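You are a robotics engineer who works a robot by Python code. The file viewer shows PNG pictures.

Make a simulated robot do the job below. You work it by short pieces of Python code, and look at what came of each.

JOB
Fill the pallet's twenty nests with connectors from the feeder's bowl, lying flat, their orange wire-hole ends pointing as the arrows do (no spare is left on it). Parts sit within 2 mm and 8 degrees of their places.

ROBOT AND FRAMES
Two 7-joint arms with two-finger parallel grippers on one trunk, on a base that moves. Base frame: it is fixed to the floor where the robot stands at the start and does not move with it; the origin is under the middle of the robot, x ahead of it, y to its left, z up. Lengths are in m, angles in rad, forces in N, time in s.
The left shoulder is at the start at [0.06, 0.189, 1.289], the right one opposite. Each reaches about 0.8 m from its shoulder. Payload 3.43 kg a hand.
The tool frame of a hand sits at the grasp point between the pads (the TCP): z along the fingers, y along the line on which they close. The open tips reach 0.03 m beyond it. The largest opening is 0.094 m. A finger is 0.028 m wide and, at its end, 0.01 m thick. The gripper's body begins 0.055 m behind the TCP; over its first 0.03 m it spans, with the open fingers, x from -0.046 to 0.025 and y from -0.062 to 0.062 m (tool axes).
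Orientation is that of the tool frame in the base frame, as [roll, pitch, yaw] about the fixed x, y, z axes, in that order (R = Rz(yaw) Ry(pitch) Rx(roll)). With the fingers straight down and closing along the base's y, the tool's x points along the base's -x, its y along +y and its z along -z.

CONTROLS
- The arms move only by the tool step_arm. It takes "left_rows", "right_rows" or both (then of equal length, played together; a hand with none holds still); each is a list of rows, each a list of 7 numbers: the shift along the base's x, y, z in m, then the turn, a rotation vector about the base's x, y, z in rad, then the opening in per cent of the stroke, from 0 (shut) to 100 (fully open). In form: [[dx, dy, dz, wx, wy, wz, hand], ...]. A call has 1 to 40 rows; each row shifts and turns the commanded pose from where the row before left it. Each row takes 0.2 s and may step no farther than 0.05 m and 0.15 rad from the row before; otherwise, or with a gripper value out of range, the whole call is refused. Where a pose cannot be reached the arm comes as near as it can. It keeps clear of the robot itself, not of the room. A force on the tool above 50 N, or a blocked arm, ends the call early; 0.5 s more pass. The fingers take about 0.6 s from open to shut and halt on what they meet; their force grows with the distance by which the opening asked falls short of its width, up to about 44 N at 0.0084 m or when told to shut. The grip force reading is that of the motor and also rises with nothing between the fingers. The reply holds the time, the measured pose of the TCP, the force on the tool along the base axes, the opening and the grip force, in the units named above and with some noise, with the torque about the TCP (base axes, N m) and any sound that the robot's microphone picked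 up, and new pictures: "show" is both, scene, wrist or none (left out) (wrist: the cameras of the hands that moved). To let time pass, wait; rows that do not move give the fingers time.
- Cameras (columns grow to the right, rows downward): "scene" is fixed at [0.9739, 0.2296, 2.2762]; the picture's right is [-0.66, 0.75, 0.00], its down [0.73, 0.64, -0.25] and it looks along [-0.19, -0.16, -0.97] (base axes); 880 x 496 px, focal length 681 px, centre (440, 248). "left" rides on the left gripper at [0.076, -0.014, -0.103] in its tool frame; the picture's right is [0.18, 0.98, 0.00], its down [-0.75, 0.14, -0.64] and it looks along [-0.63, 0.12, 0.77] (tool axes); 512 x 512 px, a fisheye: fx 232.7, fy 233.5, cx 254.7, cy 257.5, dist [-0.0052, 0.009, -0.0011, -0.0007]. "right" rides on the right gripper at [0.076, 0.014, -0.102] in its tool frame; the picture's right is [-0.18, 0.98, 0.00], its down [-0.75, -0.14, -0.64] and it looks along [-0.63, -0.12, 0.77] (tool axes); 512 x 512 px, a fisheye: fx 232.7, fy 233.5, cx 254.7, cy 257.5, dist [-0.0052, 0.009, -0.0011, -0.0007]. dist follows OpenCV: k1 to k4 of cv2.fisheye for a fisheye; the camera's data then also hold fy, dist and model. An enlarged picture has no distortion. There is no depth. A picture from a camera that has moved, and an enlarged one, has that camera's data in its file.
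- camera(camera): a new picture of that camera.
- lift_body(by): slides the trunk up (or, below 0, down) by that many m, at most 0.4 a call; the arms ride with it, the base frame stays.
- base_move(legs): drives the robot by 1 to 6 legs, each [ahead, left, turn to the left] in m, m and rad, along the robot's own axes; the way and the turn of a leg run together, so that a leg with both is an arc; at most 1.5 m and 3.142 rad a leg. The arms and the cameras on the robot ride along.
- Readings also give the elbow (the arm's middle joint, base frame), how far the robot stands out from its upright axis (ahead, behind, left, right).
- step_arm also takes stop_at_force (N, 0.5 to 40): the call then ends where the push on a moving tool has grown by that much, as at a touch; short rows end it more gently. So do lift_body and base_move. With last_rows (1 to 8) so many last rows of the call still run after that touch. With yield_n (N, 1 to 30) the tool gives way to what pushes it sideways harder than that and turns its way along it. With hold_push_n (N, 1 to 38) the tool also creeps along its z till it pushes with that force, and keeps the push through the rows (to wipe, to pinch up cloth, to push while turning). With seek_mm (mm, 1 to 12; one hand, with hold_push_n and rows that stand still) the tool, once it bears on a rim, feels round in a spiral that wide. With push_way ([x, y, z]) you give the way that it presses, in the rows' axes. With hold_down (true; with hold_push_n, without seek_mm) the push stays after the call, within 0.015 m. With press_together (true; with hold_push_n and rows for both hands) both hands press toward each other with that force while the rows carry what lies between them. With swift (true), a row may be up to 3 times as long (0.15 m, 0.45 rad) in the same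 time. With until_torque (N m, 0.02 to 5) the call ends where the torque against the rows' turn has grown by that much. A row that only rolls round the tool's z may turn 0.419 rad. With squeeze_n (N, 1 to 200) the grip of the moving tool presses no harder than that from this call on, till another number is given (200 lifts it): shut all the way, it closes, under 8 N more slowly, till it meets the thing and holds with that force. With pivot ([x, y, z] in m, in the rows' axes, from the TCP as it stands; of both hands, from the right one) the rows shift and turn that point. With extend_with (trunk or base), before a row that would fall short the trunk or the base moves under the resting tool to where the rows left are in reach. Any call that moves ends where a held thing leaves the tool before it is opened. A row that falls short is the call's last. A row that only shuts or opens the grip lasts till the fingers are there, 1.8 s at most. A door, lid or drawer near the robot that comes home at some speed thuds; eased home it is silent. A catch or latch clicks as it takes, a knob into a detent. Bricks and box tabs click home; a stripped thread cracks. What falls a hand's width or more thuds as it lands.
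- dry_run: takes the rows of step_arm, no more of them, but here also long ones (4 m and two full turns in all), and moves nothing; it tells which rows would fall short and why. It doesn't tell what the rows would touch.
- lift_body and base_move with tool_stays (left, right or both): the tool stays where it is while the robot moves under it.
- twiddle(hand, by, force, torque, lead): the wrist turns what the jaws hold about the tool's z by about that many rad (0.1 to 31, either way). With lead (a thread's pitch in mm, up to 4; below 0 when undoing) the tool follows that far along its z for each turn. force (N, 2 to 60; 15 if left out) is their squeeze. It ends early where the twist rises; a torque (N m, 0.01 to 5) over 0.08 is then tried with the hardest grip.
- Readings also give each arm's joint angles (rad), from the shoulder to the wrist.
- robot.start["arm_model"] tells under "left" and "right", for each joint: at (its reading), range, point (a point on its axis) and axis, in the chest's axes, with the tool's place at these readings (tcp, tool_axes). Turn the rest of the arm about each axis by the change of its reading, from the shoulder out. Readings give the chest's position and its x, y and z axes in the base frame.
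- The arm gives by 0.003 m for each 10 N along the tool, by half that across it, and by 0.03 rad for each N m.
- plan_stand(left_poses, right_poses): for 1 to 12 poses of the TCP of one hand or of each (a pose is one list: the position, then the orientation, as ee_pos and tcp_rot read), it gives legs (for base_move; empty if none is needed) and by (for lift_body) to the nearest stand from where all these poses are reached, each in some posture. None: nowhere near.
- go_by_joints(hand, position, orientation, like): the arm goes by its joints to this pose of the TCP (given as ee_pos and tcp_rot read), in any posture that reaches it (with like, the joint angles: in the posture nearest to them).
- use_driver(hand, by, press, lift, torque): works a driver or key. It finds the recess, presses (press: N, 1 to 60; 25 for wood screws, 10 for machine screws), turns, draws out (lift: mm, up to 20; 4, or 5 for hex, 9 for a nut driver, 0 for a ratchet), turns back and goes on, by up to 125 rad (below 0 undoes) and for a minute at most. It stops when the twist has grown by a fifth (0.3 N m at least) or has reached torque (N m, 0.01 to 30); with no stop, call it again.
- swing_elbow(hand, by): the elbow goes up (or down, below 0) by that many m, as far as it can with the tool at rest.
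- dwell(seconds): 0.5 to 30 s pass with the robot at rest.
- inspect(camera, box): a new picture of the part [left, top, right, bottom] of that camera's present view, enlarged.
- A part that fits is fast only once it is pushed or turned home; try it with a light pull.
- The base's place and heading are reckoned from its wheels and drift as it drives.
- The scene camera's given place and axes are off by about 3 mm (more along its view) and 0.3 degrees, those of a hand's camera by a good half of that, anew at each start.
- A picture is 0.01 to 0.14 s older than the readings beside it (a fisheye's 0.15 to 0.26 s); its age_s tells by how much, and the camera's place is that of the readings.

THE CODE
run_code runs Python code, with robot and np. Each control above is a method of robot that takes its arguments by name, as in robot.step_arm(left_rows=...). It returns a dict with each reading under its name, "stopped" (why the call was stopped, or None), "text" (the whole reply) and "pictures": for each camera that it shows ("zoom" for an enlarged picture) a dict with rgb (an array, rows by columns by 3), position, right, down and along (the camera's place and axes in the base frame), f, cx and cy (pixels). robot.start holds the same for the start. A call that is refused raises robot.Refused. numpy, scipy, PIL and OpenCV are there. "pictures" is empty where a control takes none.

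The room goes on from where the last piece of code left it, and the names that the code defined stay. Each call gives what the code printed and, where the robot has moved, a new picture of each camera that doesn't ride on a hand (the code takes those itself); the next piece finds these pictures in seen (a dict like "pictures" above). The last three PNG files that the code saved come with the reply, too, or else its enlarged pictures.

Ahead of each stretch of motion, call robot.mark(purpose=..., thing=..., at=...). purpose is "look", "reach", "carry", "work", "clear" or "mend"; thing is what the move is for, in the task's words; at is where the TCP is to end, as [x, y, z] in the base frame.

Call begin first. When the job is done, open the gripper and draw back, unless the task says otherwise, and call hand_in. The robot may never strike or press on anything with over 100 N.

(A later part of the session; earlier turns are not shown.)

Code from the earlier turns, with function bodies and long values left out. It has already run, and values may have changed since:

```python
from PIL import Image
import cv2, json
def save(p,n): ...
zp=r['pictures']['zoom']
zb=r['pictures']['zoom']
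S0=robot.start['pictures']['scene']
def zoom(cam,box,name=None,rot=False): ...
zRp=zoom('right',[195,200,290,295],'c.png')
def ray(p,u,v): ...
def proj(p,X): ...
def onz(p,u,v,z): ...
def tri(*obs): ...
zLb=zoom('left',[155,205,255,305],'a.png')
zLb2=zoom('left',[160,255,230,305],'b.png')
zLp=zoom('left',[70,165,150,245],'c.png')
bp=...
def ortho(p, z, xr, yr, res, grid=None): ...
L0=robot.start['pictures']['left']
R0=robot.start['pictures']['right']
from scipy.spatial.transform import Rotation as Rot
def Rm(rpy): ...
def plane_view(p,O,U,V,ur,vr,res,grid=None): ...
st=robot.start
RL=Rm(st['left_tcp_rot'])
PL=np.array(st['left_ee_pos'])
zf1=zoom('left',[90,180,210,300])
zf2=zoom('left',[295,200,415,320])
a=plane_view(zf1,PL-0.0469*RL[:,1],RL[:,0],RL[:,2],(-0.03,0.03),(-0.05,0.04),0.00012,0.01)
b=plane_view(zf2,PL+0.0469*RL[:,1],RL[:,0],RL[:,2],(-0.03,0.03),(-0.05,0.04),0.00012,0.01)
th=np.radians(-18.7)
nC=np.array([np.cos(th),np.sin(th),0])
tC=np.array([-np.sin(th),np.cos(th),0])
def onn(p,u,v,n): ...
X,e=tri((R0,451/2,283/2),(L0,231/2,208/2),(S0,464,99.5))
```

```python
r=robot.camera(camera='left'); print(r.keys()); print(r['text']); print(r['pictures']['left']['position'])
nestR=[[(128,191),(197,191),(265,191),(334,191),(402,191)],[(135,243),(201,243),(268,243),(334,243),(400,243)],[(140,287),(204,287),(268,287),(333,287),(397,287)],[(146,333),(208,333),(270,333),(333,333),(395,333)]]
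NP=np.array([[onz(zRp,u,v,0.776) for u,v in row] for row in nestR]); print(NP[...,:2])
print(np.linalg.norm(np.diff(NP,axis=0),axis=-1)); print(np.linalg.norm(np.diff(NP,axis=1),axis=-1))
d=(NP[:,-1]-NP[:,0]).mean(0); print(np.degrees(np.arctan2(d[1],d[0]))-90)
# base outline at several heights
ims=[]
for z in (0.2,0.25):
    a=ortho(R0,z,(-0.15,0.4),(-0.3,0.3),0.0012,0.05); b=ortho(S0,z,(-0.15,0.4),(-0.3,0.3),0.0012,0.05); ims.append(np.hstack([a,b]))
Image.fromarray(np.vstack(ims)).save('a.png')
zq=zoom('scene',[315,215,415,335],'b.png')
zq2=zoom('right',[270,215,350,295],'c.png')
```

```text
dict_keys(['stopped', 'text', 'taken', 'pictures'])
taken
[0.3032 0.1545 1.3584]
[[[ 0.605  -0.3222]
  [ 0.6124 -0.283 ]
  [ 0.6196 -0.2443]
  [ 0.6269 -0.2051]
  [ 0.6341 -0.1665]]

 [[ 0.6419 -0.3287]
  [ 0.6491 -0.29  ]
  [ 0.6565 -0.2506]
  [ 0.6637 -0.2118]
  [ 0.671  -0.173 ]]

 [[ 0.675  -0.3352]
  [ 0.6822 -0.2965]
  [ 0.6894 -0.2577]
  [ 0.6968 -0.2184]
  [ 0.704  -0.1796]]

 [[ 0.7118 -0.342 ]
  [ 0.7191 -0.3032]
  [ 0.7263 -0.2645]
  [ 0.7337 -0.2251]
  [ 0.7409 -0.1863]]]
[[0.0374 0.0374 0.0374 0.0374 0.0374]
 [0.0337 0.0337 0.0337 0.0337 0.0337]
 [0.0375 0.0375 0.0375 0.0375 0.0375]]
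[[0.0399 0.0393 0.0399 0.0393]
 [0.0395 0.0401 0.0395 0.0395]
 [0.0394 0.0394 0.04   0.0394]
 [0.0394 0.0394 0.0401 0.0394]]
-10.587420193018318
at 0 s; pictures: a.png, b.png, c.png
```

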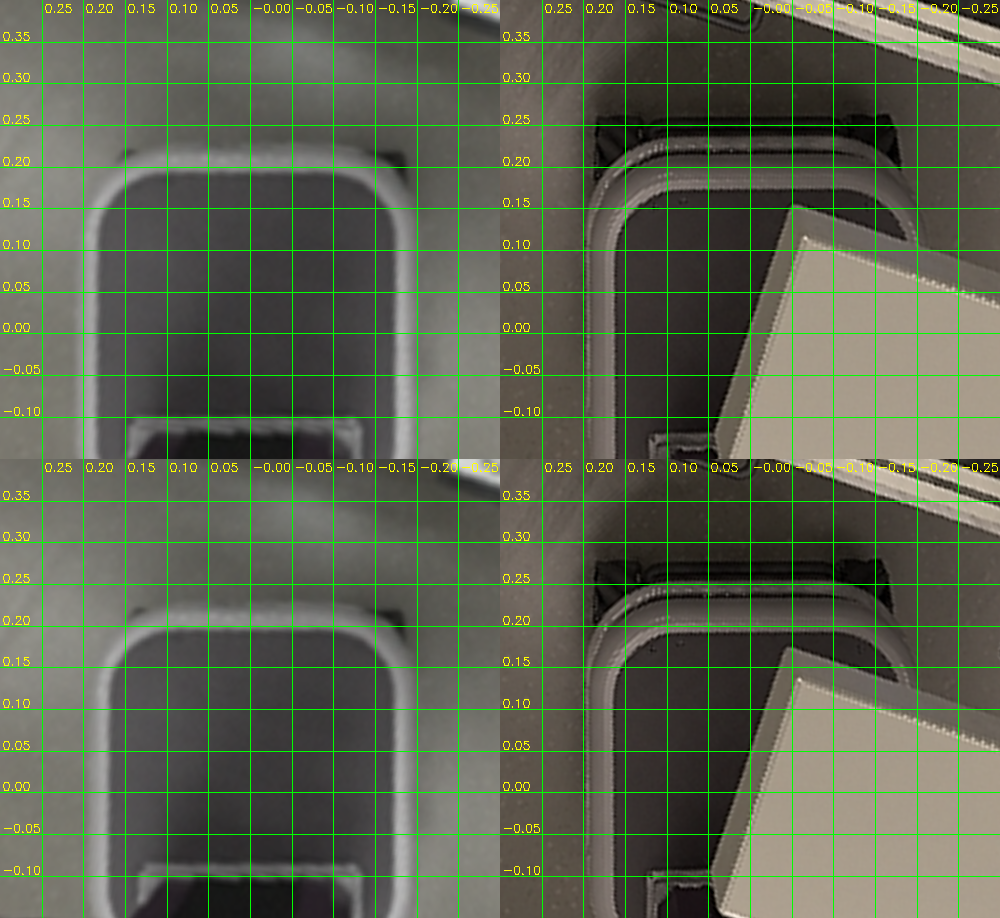

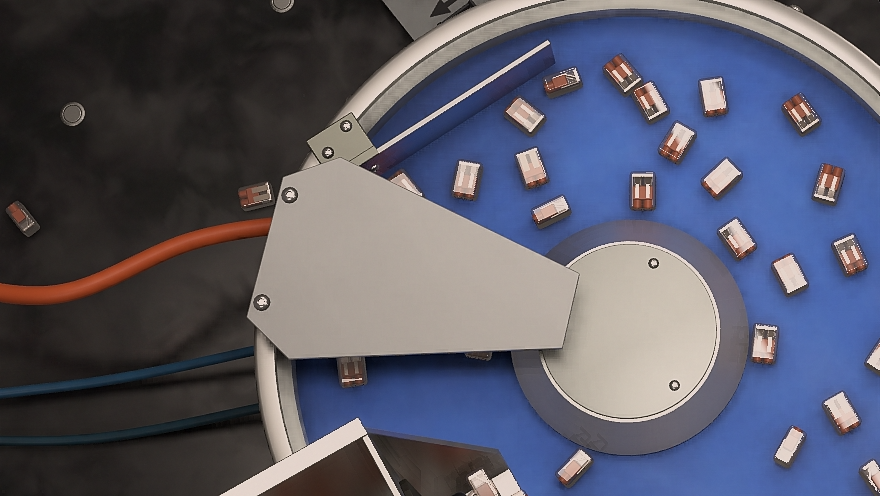

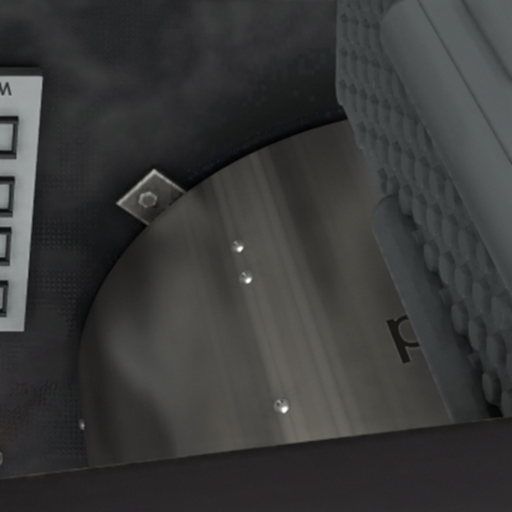

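```python
zg=zoom('scene',[590,40,710,160],'a.png')
zg2=zoom('right',[440,190,512,330],'b.png')
def tool_pt(p,u,v,P,R,axis,val):
    o,d=ray(p,u,v); o=R.T@(o-P); d=R.T@d
    return o+d*(val-o[axis])/d[axis]
for q in [(137,830),(848,850),(200,680),(808,722),(232,556),(780,622),(280,935),(735,935),(183,575),(803,637)]:
    print(q,[tool_pt(L0,q[0]/2,q[1]/2,PL,RL,0,x) for x in (0.015,0.025,0.035)])
```

```text
(137, 830) [array([ 0.015 , -0.0486, -0.1003]), array([ 0.025 , -0.0427, -0.1007]), array([ 0.035 , -0.0367, -0.101 ])]
(848, 850) [array([ 0.015 ,  0.056 , -0.1009]), array([ 0.025 ,  0.0449, -0.1012]), array([ 0.035 ,  0.0338, -0.1014])]
(200, 680) [array([ 0.015 , -0.0469, -0.0757]), array([ 0.025 , -0.0412, -0.08  ]), array([ 0.035 , -0.0355, -0.0844])]
(808, 722) [array([ 0.015 ,  0.0557, -0.075 ]), array([ 0.025 ,  0.0446, -0.0795]), array([ 0.035 ,  0.0336, -0.084 ])]
(232, 556) [array([ 0.015 , -0.0516, -0.0505]), array([ 0.025 , -0.0452, -0.0589]), array([ 0.035 , -0.0387, -0.0674])]
(780, 622) [array([ 0.015 ,  0.0589, -0.0508]), array([ 0.025 ,  0.0474, -0.0592]), array([ 0.035 ,  0.0358, -0.0676])]
(280, 935) [array([ 0.015 , -0.027 , -0.1076]), array([ 0.025 , -0.0246, -0.1067]), array([ 0.035 , -0.0221, -0.1059])]
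(735, 935) [array([ 0.015 ,  0.0302, -0.1085]), array([ 0.025 ,  0.0233, -0.1075]), array([ 0.035 ,  0.0164, -0.1065])]
(183, 575) [array([ 0.015 , -0.0592, -0.0571]), array([ 0.025 , -0.0515, -0.0644]), array([ 0.035 , -0.0439, -0.0718])]
(803, 637) [array([ 0.015 ,  0.0641, -0.0548]), array([ 0.025 ,  0.0517, -0.0625]), array([ 0.035 ,  0.0393, -0.0703])]
at 0 s; pictures: a.png, b.png
```

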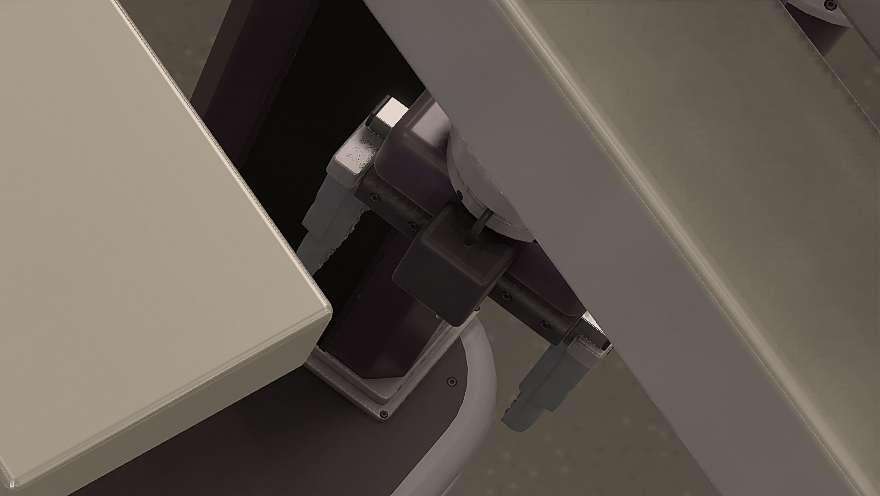

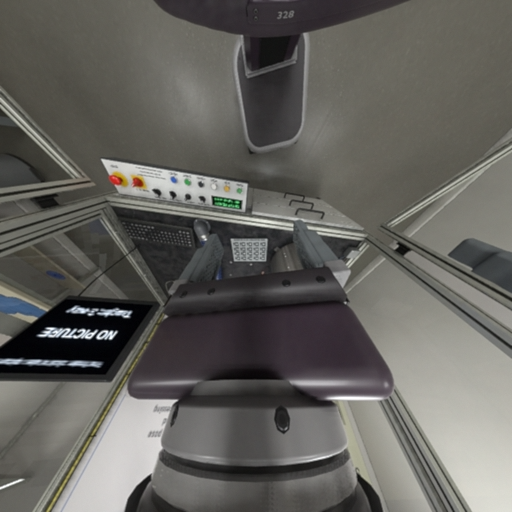

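```python
thd=np.radians(-73.7); d=np.array([0.1847-0.0051,0.0124+0.0014])
V=np.array([[np.sin(thd),-(1-np.cos(thd))],[1-np.cos(thd),np.sin(thd)]])/thd
al=np.linalg.solve(V,d); print(al)
robot.mark(purpose='reach',thing="connectors in the feeder's bowl",at=[0.452,-0.305,1.256])
r=robot.base_move(legs=[[float(al[0]),float(al[1]),float(thd)]]); print(r['text']); last=r
for c in ('left','right'):
    p=robot.camera(camera=c)['pictures'][c]; print(c,p['position'])
    if c=='left': L1=p
    else: R1=p
    Image.fromarray(p['rgb']).resize((1024,1024),Image.LANCZOS).save(c+'.png')
```

```text
[0.1452 0.1274]
t: 3.5
left_ee_pos: [0.4544, -0.2934, 1.2554]
left_tcp_rot: [-3.141, -0.002, 1.884]
left_wrist_force: [-0.5, 0.2, -0.2]
left_ft_torque: [0.0, -0.05, 0.01]
left_finger_gap: 0.0938
left_grasp_force: 0.2
left_joint angles: [-0.068, 0.145, 0.014, 2.061, 0.0, 0.923, 0.068]
left_elbow: [0.3995, -0.0608, 1.5992]
right_ee_pos: [0.1312, -0.331, 1.252]
right_tcp_rot: [-3.14, -0.002, 1.882]
right_wrist_force: [0.2, 0.2, -0.8]
right_ft_torque: [0.01, 0.01, 0.01]
right_finger_gap: 0.0938
right_grasp_force: 0.0
right_joint angles: [-0.141, -0.08, 0.11, 2.236, 0.0, 0.878, 0.141]
right_elbow: [0.0287, -0.119, 1.6043]
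trunk travel left (down, up): [-0.861, 0.129]
robot x, y, heading: [0.177, 0.0165, -1.26]
stands out: [0.425, 0.264, 0.261, 0.263]
chest position: [0.1801, 0.0155, 1.2888]
chest axes: [[0.3065, -0.9519, -0.0012], [0.9519, 0.3065, 0.0001], [0.0002, -0.0012, 1.0]]
left [ 0.4178 -0.2244  1.3578]
right [ 0.1207 -0.2538  1.3554]
at 4 s; pictures: scene, left.png, right.png
```

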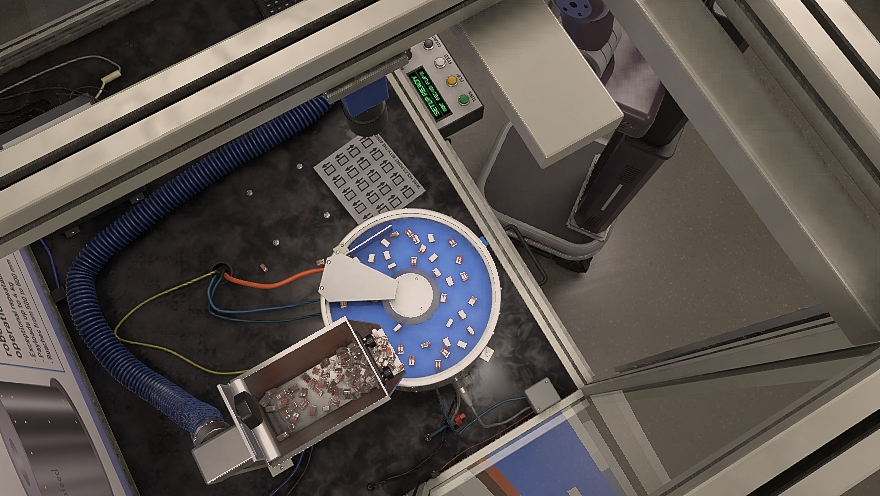

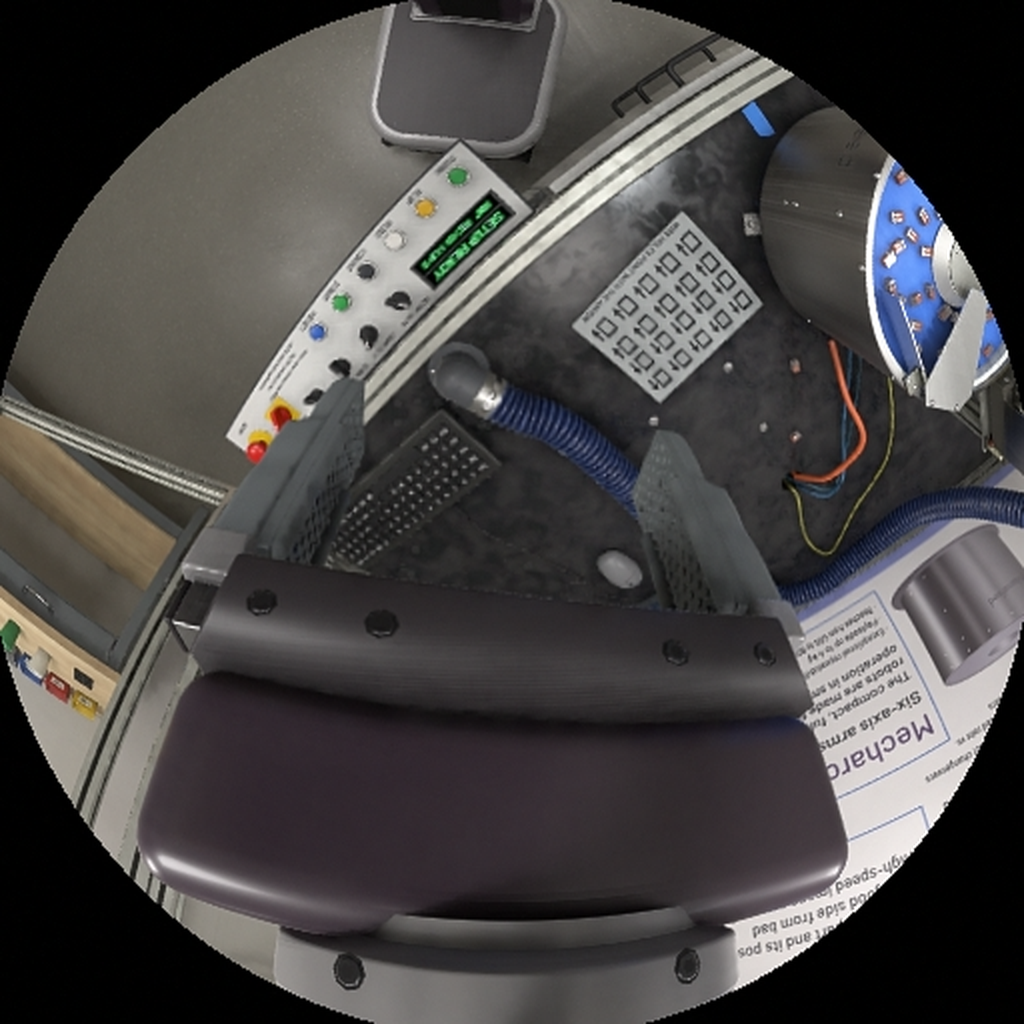

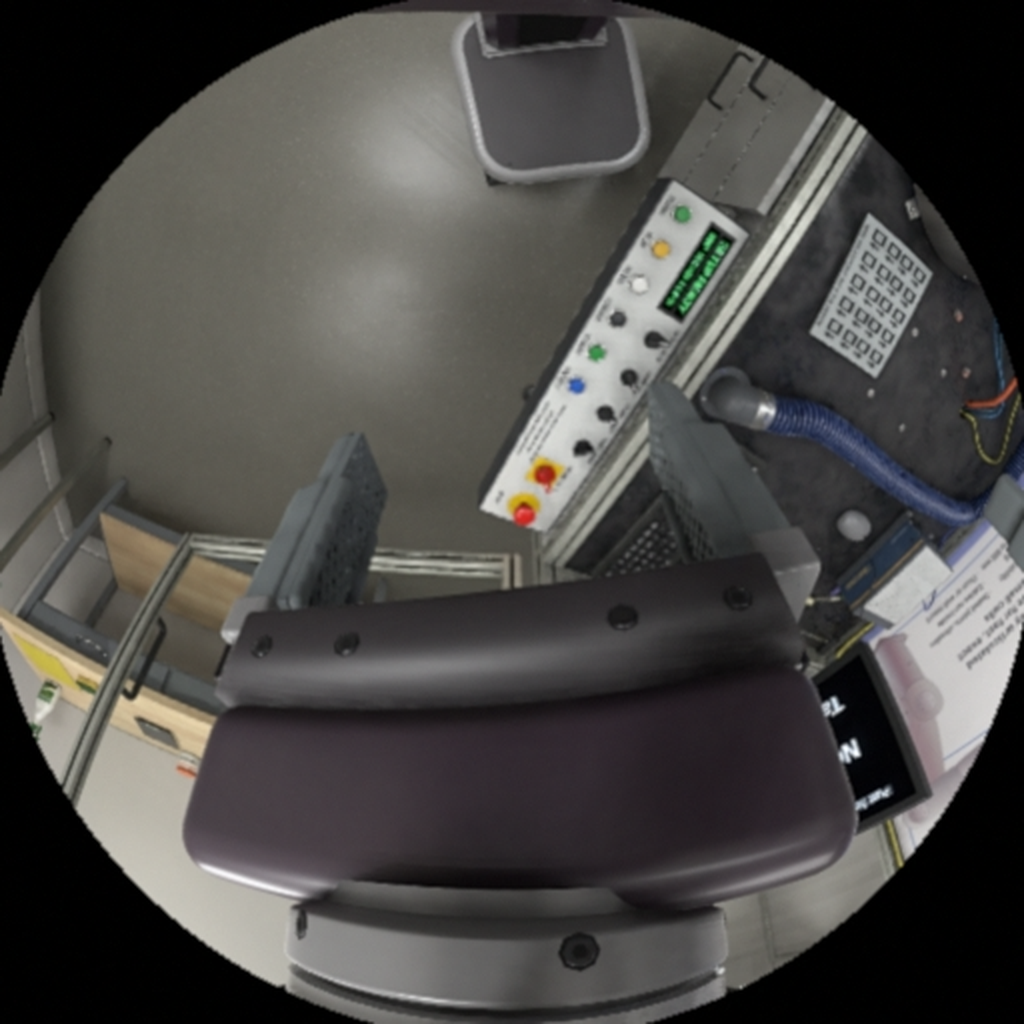

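```python
zL1p=zoom('left',[280,100,385,205],'a.png')
zL1b=zoom('left',[425,75,510,215],'b.png')
print(zL1b['f'],zL1b['cx'],zL1b['cy'],zL1b['along'])
# sharp mosaic of the bowl
def mosaic(tiles,z,xr,yr,res):
    out=None
    for p in tiles:
        im=ortho(p,z,xr,yr,res)
        q=dict(p); q['rgb']=np.full_like(p['rgb'],255); m=ortho(q,z,xr,yr,res)[...,0]>250
        if out is None: out=im.copy(); M=m
        else: out[m&~M]=im[m&~M]; M|=m
    return out
def scene_tiles():
    return [zoom('scene',[340,y0,486,y0+82]) for y0 in (215,265,315)]
ST=scene_tiles(); print([p['f'] for p in ST])
XR=(0.67,0.95); YR=(-0.12,0.19); RES=0.00025
mos=mosaic(ST,0.972,XR,YR,RES); Image.fromarray(mos).save('c.png'); print(mos.shape)
```

```text
267.0 -60.7 572.4 [ 0.3058 -0.5637 -0.7674]
[4106.9, 4106.9, 4106.9]
(1120, 1240, 3)
at 4 s; pictures: a.png, b.png, c.png
```

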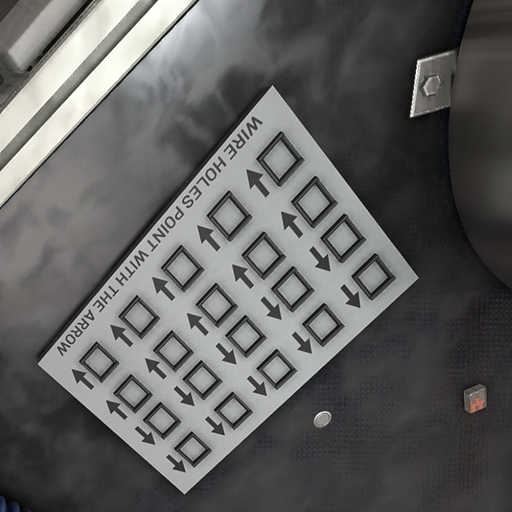

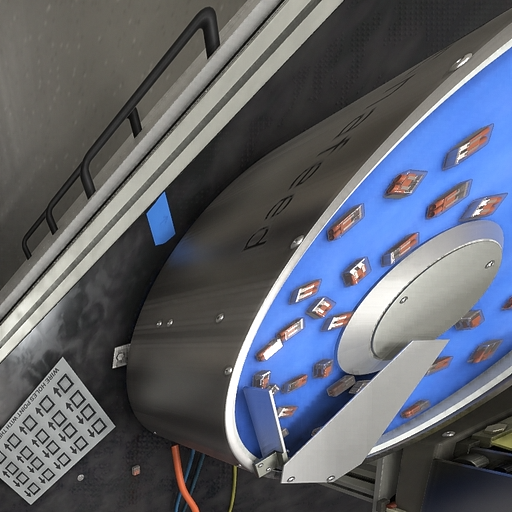

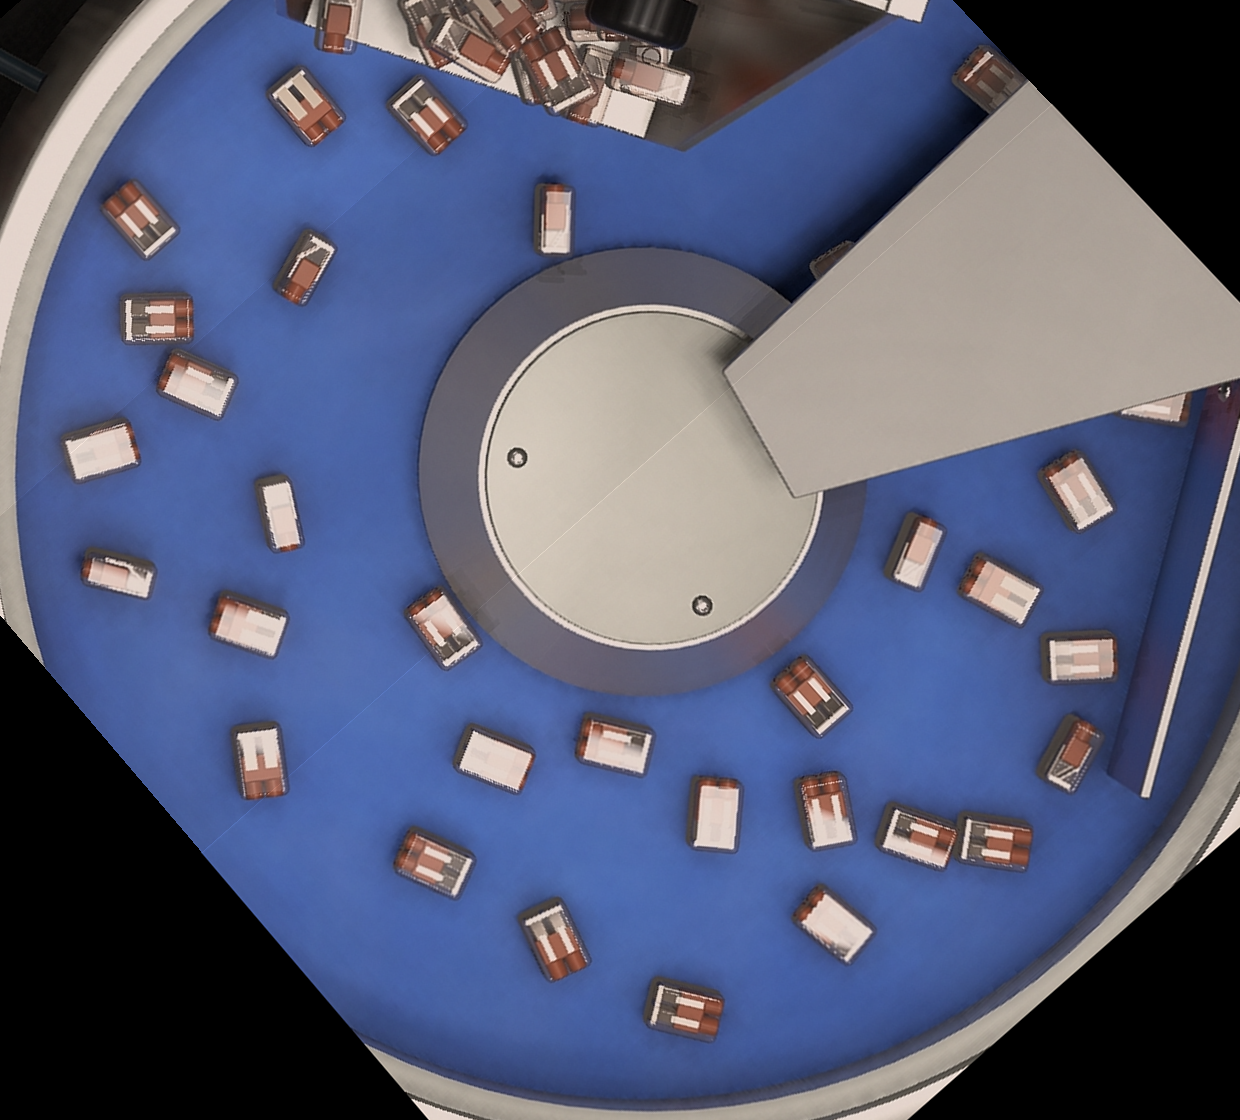

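```python
man={28:(307,106,.6,.8),29:(428,115,.65,.76),27:(139,219,-.65,-.76),25:(157,317,1,0),23:(198,384,-.92,-.38),24:(101,451,.96,-.28),20:(249,626,-.96,-.28),19:(260,761,.08,1),18:(443,628,-.55,-.83),16:(495,760,.94,.35),15:(616,745,-.98,-.2),17:(434,863,-.92,-.39),14:(554,939,.42,.9),5:(685,1010,.99,.16),13:(715,814,.03,-1),7:(826,811,-.2,-.98),12:(811,696,-.6,-.8),4:(834,925,-.77,-.64),3:(917,836,.94,.33),2:(996,842,1,.08),6:(1079,657,1,-.03),8:(1001,590,-.88,-.48),9:(1077,491,-.5,-.87)}
side={1:(1070,753,.42,-.9),11:(915,551,.4,-.92),21:(279,513,.24,.97),22:(119,574,-.97,-.22),26:(306,267,-.47,.88),30:(554,216,0,-1)}
def m2w(c,r): return np.array([XR[1]-r*RES,YR[1]-c*RES])
parts={}
for k,(c,r,dx,dy) in {**man,**side}.items():
    parts[k]=dict(p=m2w(c,r),a=np.arctan2(-dx,-dy),flat=k in man)
def rect(p,a,l,w):
    e=np.array([np.cos(a),np.sin(a)]); n=np.array([-e[1],e[0]])
    return np.array([p+e*l/2*i+n*w/2*j for i,j in((1,1),(1,-1),(-1,-1),(-1,1))])
im=mos.copy()
for k,q in parts.items():
    R_=rect(q['p'],q['a'],0.018,0.012 if q['flat'] else 0.009)
    px=np.stack([(YR[1]-R_[:,1])/RES,(XR[1]-R_[:,0])/RES],-1).astype(np.int32)
    cv2.polylines(im,[px],True,(0,255,0),1); cv2.line(im,tuple(px[0].tolist()),tuple(px[1].tolist()),(255,255,0),2)
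    cv2.putText(im,str(k),tuple((px.mean(0)+[25,-35]).astype(int).tolist()),0,0.7,(255,255,255),2)
Image.fromarray(im).save('a.png')
cur=np.array(last['left_ee_pos']); f0=last['left_tcp_rot'][2]-np.pi
seq=[((0.715,0.052,1.10),25),((0.895,0.155,1.04),40),((0.895,0.155,0.995),40),((0.837,0.165,1.04),106),((0.786,-0.08,1.0),92),((0.712,-0.342,0.86),-10.6),((0.712,-0.342,0.805),-10.6),((0.741,-0.186,0.805),-10.6),((0.634,-0.166,0.805),-10.6),((0.605,-0.322,0.805),79.4)]
rows=[];p=cur.copy();f=f0
for q,a in seq:
    a=np.radians(a); rows.append([*(np.array(q)-p),0,0,a-f,25]); p=np.array(q); f=a
print(robot.dry_run(left_rows=[[float(x) for x in r_] for r_ in rows])['text'])
```

```text
every row is in reach
at 4 s; pictures: scene, a.png
```

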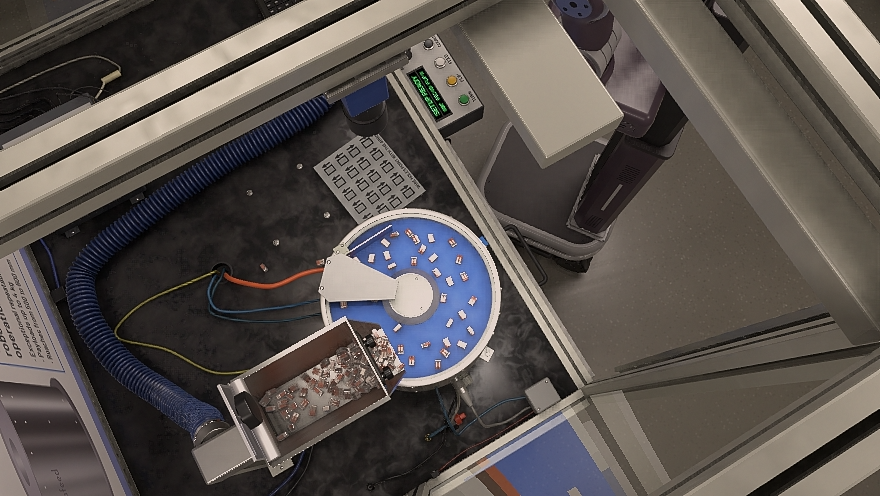

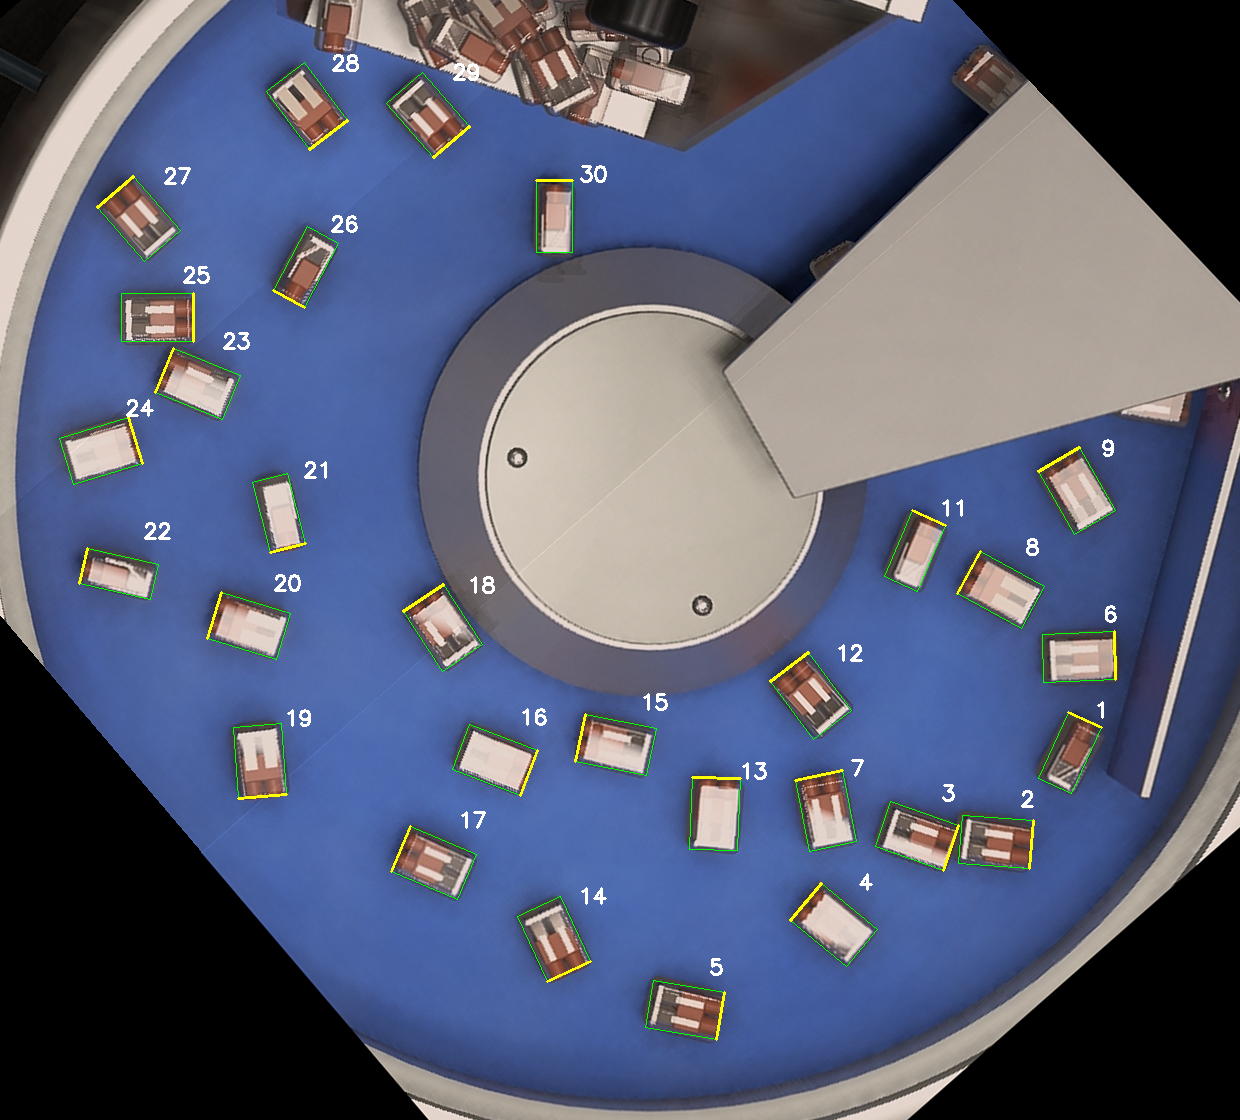

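```python
def wrap(a): return (a+np.pi)%(2*np.pi)-np.pi
G=dict(p=np.array(last['left_ee_pos'],float),f=last['left_tcp_rot'][2]-np.pi,h=100.0)
LOG=[]
def pct(gap): return float(np.clip(gap/0.094*100,0,100))
def bez(ctrl,n=400):
    from math import comb
    c=np.array(ctrl,float); m=len(c)-1; t=np.linspace(0,1,n)[:,None]
    return sum(comb(m,i)*(1-t)**(m-i)*t**i*c[i] for i in range(m+1))
def ease(n,r=0.3):
    t=(np.arange(n)+0.5)/n; v=np.minimum(1,np.minimum(t,1-t)/r); v=0.15+0.85*v
    return np.concatenate([[0],np.cumsum(v)/v.sum()])
def sample(curve,f0,f1,vmax=0.046,wmax=0.14,fwin=(0,1),nmin=2):
    s=np.concatenate([[0],np.cumsum(np.linalg.norm(np.diff(curve,axis=0),axis=1))])+np.arange(len(curve))*1e-12
    for n in range(nmin,41):
        e=ease(n); P=np.stack([np.interp(e*s[-1],s,curve[:,i]) for i in range(3)],1)
        w=np.clip((e-fwin[0])/(fwin[1]-fwin[0]),0,1); F=f0+(f1-f0)*w
        if np.linalg.norm(np.diff(P,axis=0),axis=1).max()<=vmax and np.abs(np.diff(F)).max()<=wmax: break
    return P,F
def mkrows(P,F,H):
    H=np.broadcast_to(H,(len(P)-1,))
    return [[*map(float,P[i+1]-P[i]),0.0,0.0,float(F[i+1]-F[i]),float(H[i])] for i in range(len(P)-1)]
def play(rows,**kw):
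    global last
    r=robot.step_arm(left_rows=rows,**kw); last=r
    a=np.array(rows); G['p']=G['p']+a[:,:3].sum(0); G['f']+=a[:,5].sum(); G['h']=a[-1,6]
    LOG.append((G['p'].copy(),G['f'],r['left_ee_pos'],r['left_tcp_rot'],r['stopped']))
    if r['stopped']: print('STOPPED:',r['stopped'])
    return r
def brief(r):
    print('t',r['t'],'cmd',G['p'],round(np.degrees(G['f']),2),'ee',r['left_ee_pos'],r['left_tcp_rot'],'F',r['left_wrist_force'],'gap',r['left_finger_gap'],'grip',r['left_grasp_force'],'chest z',r['chest position'][2])
tgt=np.array([*parts[14]['p'],1.08]); ft=wrap(parts[14]['a']+np.pi)
P,F=sample(bez([G['p'],[0.6,-0.12,1.23],tgt+[-0.02,-0.02,0.07],tgt]),G['f'],ft)
rows=mkrows(P,F,np.linspace(100,25,len(P))[1:]); print(len(rows))
robot.mark(purpose='reach',thing='connector in the bowl',at=[float(tgt[0]),float(tgt[1]),0.998])
r=play(rows); print(r['text']); brief(r)
L2=robot.camera(camera='left')['pictures']['left']; print({a:b for a,b in L2.items() if a!='rgb'})
Image.fromarray(L2['rgb']).resize((1024,1024),Image.LANCZOS).save('a.png')
```

```text
17
t: 8.0
left_ee_pos: [0.7146, 0.0532, 1.077]
left_tcp_rot: [-3.141, -0.001, -2.709]
left_wrist_force: [-0.2, -0.3, -0.9]
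left_ft_torque: [-0.01, -0.01, 0.0]
left_finger_gap: 0.024
left_grasp_force: 0.1
left_joint angles: [1.365, 0.464, 0.29, 2.009, 0.002, 0.38, 0.325]
left_elbow: [0.5825, 0.0418, 1.5238]
right_ee_pos: [0.1326, -0.3288, 1.2533]
right_tcp_rot: [-3.138, 0.0, 1.882]
right_wrist_force: [-0.5, 0.8, -0.7]
right_ft_torque: [-0.02, -0.02, -0.02]
right_finger_gap: 0.0938
right_grasp_force: 0.0
right_joint angles: [-0.141, -0.08, 0.11, 2.236, 0.0, 0.878, 0.141]
right_elbow: [0.0287, -0.119, 1.6043]
left joints allow a turn about the tool's z of: [3.316, -2.618]
trunk travel left (down, up): [-0.861, 0.129]
robot x, y, heading: [0.1769, 0.0166, -1.258]
stands out: [0.361, 0.264, 0.568, 0.262]
chest position: [0.1804, 0.0177, 1.2888]
chest axes: [[0.3073, -0.9516, -0.0002], [0.9516, 0.3073, -0.0012], [0.0012, 0.0001, 1.0]]
t 8.0 cmd [0.7152 0.0515 1.08  ] 25.02 ee [0.7146, 0.0532, 1.077] [-3.141, -0.001, -2.709] F [-0.2, -0.3, -0.9] gap 0.024 grip 0.1 chest z 1.2888
{'position': array([0.6529, 0.0099, 1.1812]), 'right': array([-0.5802,  0.8145, -0.0016]), 'down': array([0.625 , 0.4464, 0.6403]), 'along': array([ 0.5223,  0.3706, -0.7681]), 'f': 232.7, 'cx': 254.7, 'cy': 257.5, 'fy': 233.5, 'dist': array([-0.0052,  0.009 , -0.0011, -0.0007]), 'model': 'fisheye', 'age_s': 0.215}
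at 8 s; pictures: scene, a.png
```

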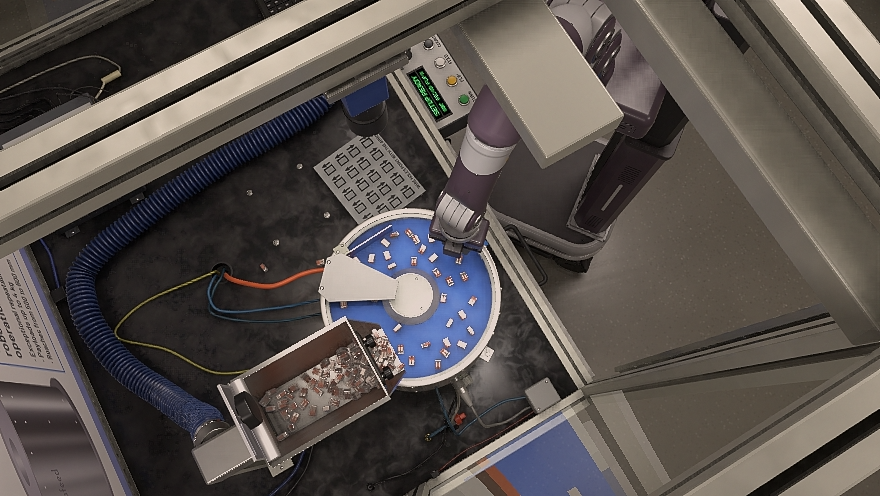

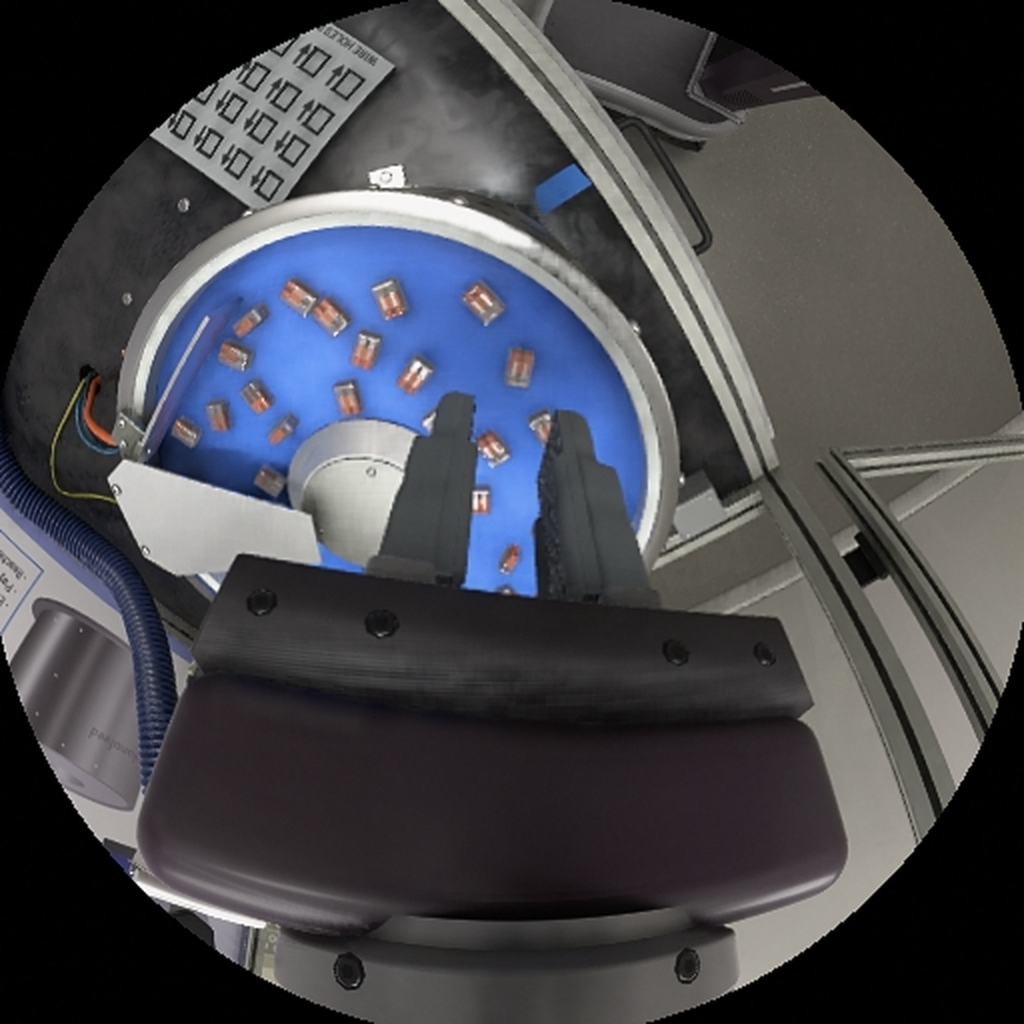

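```python
import time
for i in range(3):
    p=robot.camera(camera='right')['pictures']['right']; q=robot.camera(camera='left')['pictures']['left']; print(p['position'],p['along'],q['position'],q['along'],q['age_s'])
    time.sleep(0.2)
zA=zoom('left',[215,160,305,250],'a.png'); print({a:b for a,b in zA.items() if a!='rgb'})
zB=zoom('left',[70,100,240,270],'b.png')
zS=zoom('scene',[400,150,520,270],'c.png')
```

```text
[ 0.1229 -0.252   1.356 ] [ 0.0806 -0.6375 -0.7662] [0.6529 0.0099 1.1812] [ 0.5223  0.3706 -0.7681] 0.215
[ 0.1229 -0.252   1.356 ] [ 0.0806 -0.6375 -0.7662] [0.6529 0.0099 1.1812] [ 0.5223  0.3706 -0.7681] 0.215
[ 0.1229 -0.252   1.356 ] [ 0.0806 -0.6375 -0.7662] [0.6529 0.0099 1.1812] [ 0.5223  0.3706 -0.7681] 0.215
{'position': array([0.6529, 0.0099, 1.1812]), 'right': array([-0.5802,  0.8145, -0.0016]), 'down': array([0.625 , 0.4464, 0.6403]), 'along': array([ 0.5223,  0.3706, -0.7681]), 'f': 1220.8, 'cx': 224.8, 'cy': 551.4, 'age_s': 0.215}
at 8 s; pictures: a.png, b.png, c.png
```

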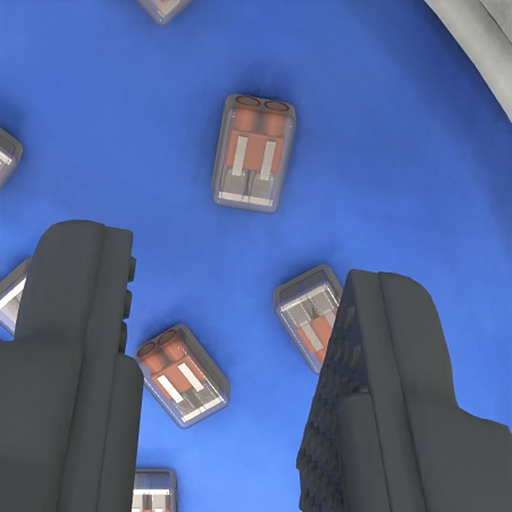

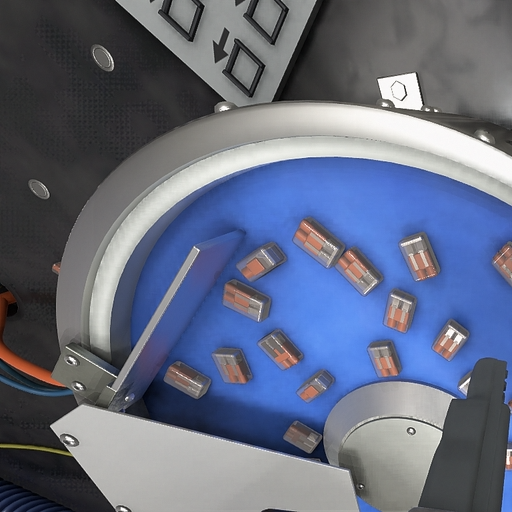

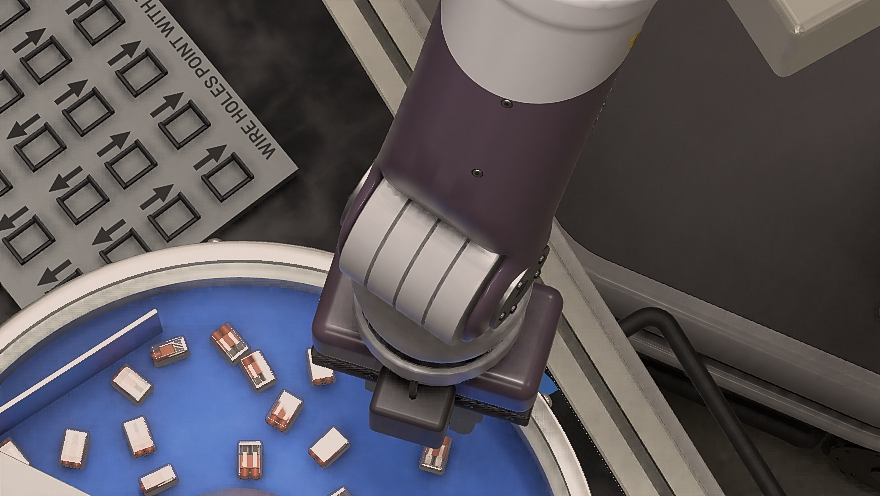

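```python
def crop(p,c,r=40,s=6):
    a=p['rgb']; x0,y0=int(c[0]-r),int(c[1]-r)
    M=np.array([[1/s,0,x0],[0,1/s,y0]],float)
    im=cv2.warpAffine(np.ascontiguousarray(a),M,(2*r*s,2*r*s),flags=cv2.INTER_CUBIC|cv2.WARP_INVERSE_MAP)
    im=(255*(im/255.)**0.6).astype(np.uint8)
    for k in range(0,2*r+1):
        if (x0+k)%10==0: cv2.line(im,(k*s,0),(k*s,10),(255,255,0),1); cv2.putText(im,str(x0+k),(k*s+2,22),0,0.4,(255,255,0),1)
        if (y0+k)%10==0: cv2.line(im,(0,k*s),(10,k*s),(255,255,0),1); cv2.putText(im,str(y0+k),(12,k*s+4),0,0.4,(255,255,0),1)
    return im
a=np.hstack([crop(zf1,(400,120)),crop(zf2,(125,120)),crop(zf2,(80,205))])
b=np.hstack([crop(zA,(120,250)),crop(zA,(360,290)),crop(zf1,(405,215))])
Image.fromarray(np.vstack([a,b])).save('a.png')
```

```text
at 8 s; pictures: a.png
```

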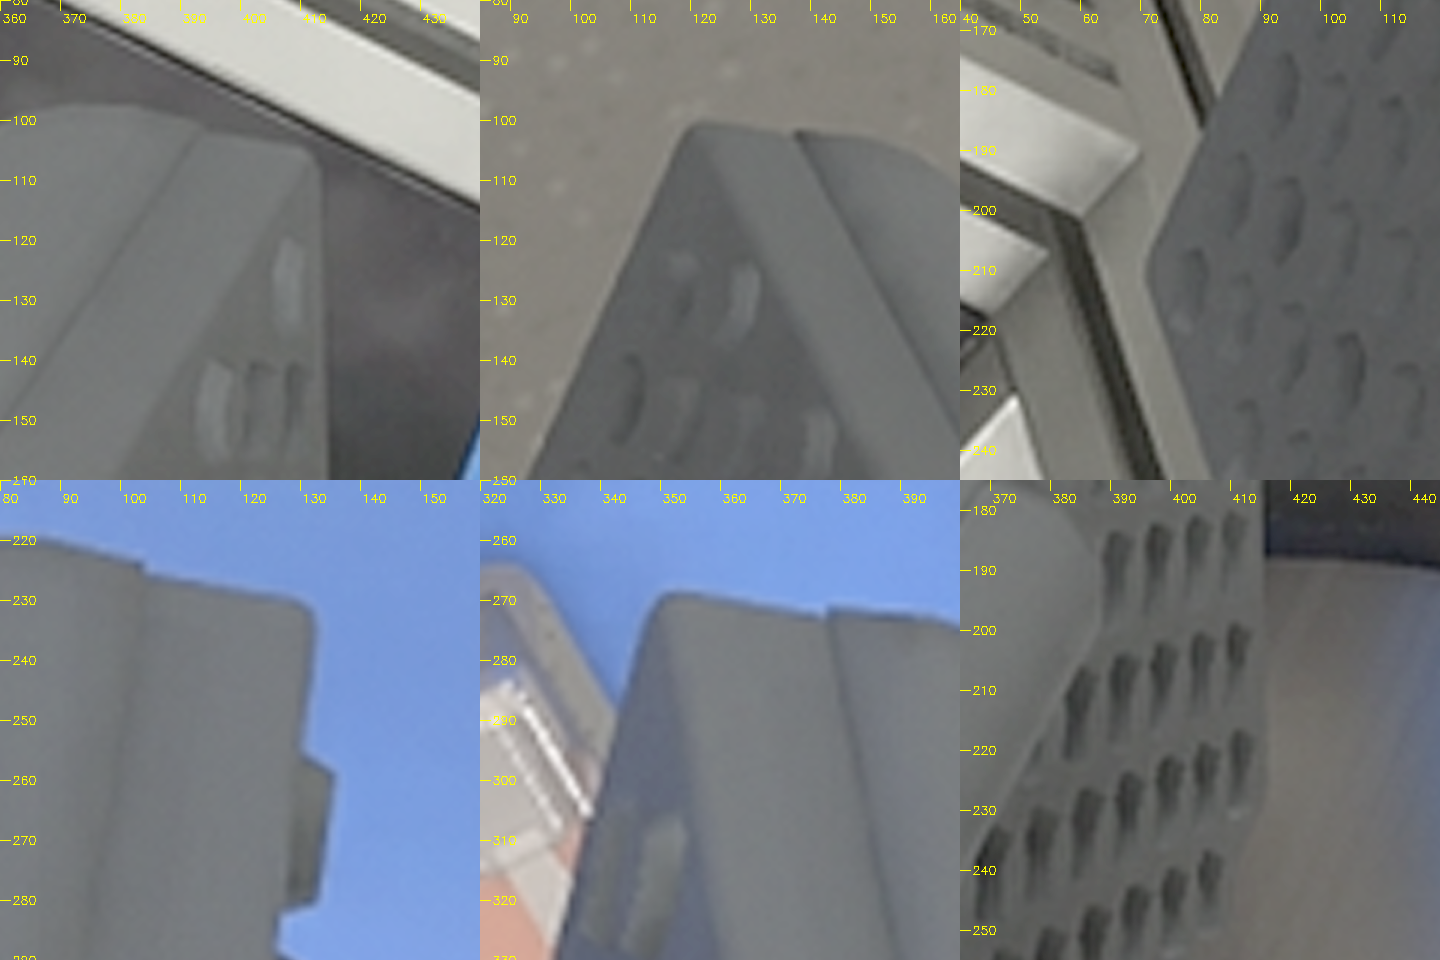

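```python
from scipy.optimize import least_squares
ya=np.arcsin(0.184); pa=np.arcsin(0.7676)
cR=np.array([np.sin(ya),np.cos(ya),0]); hA=np.array([-np.cos(ya),np.sin(ya),0])
cA=hA*np.cos(pa)+np.array([0,0,1])*np.sin(pa); cD=np.cross(cA,cR)
print(cR,cD,cA)
CN=np.stack([cR,cD,cA],1)
def tray(p,u,v):
    o,d=ray(p,u,v); return CN@np.array([d@p['right'],d@p['down'],d@p['along']])
obs=[(zf1,413.3,104.5,-1,0.0938,1),(zf1,416.3,228,-1,0.0938,-1),(zf2,119,100,1,0.0938,1),(zf2,70.5,210,1,0.0938,-1),(zA,133.3,230.5,-1,0.024,1),(zA,349.5,267.8,1,0.024,1)]
def res(x,free):
    C=x[:3]; b=x[3]; w=x[4]; Rr=Rot.from_rotvec(x[5:8]).as_matrix(); out=[]
    for p,u,v,s,g,e in obs:
        X=np.array([e*w,s*(g/2+b),0])-C; d=Rr@tray(p,u,v)
        out+=list(np.cross(X/np.linalg.norm(X),d)*1200)
    return np.array(out+list(x[5:8]/free))
for free in (1e-5,0.003,0.02):
    s=least_squares(res,[0.076,-0.014,-0.13,0,0.014,0,0,0],args=(free,)); print(s.x*1000,np.round(s.fun,1))
```

```text
[0.184  0.9829 0.    ] [-0.7545  0.1412 -0.6409] [-0.63    0.1179  0.7676]
[  75.8588  -13.7269 -130.749     0.736    13.6257   -0.        0.        0.    ] [ 0.   0.2  0.1  0.2 -0.6 -0.   0.7 -0.3  0.4 -0.5  0.4 -0.5 -0.1 -0.  -0.1 -0.1  0.2 -0.1 -0.   0.   0. ]
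[  75.7881  -13.7836 -130.782     0.737    13.6215   -0.5315    0.5484    0.2334] [-0.   0.4  0.1  0.2 -0.4  0.   0.6 -0.4  0.5 -0.5  0.3 -0.4 -0.1  0.  -0.1 -0.1  0.2 -0.1 -0.2  0.2  0.1]
[  74.6929  -14.0273 -131.4003    0.7514   13.564    -1.8981    8.8323   -0.3937] [ 0.2  0.3  0.2 -0.1 -0.3 -0.2  0.3 -0.4  0.3 -0.3  0.2 -0.3 -0.   0.  -0.  -0.   0.1 -0.  -0.1  0.4 -0. ]
at 8 s; pictures: none, as the robot has not moved
```

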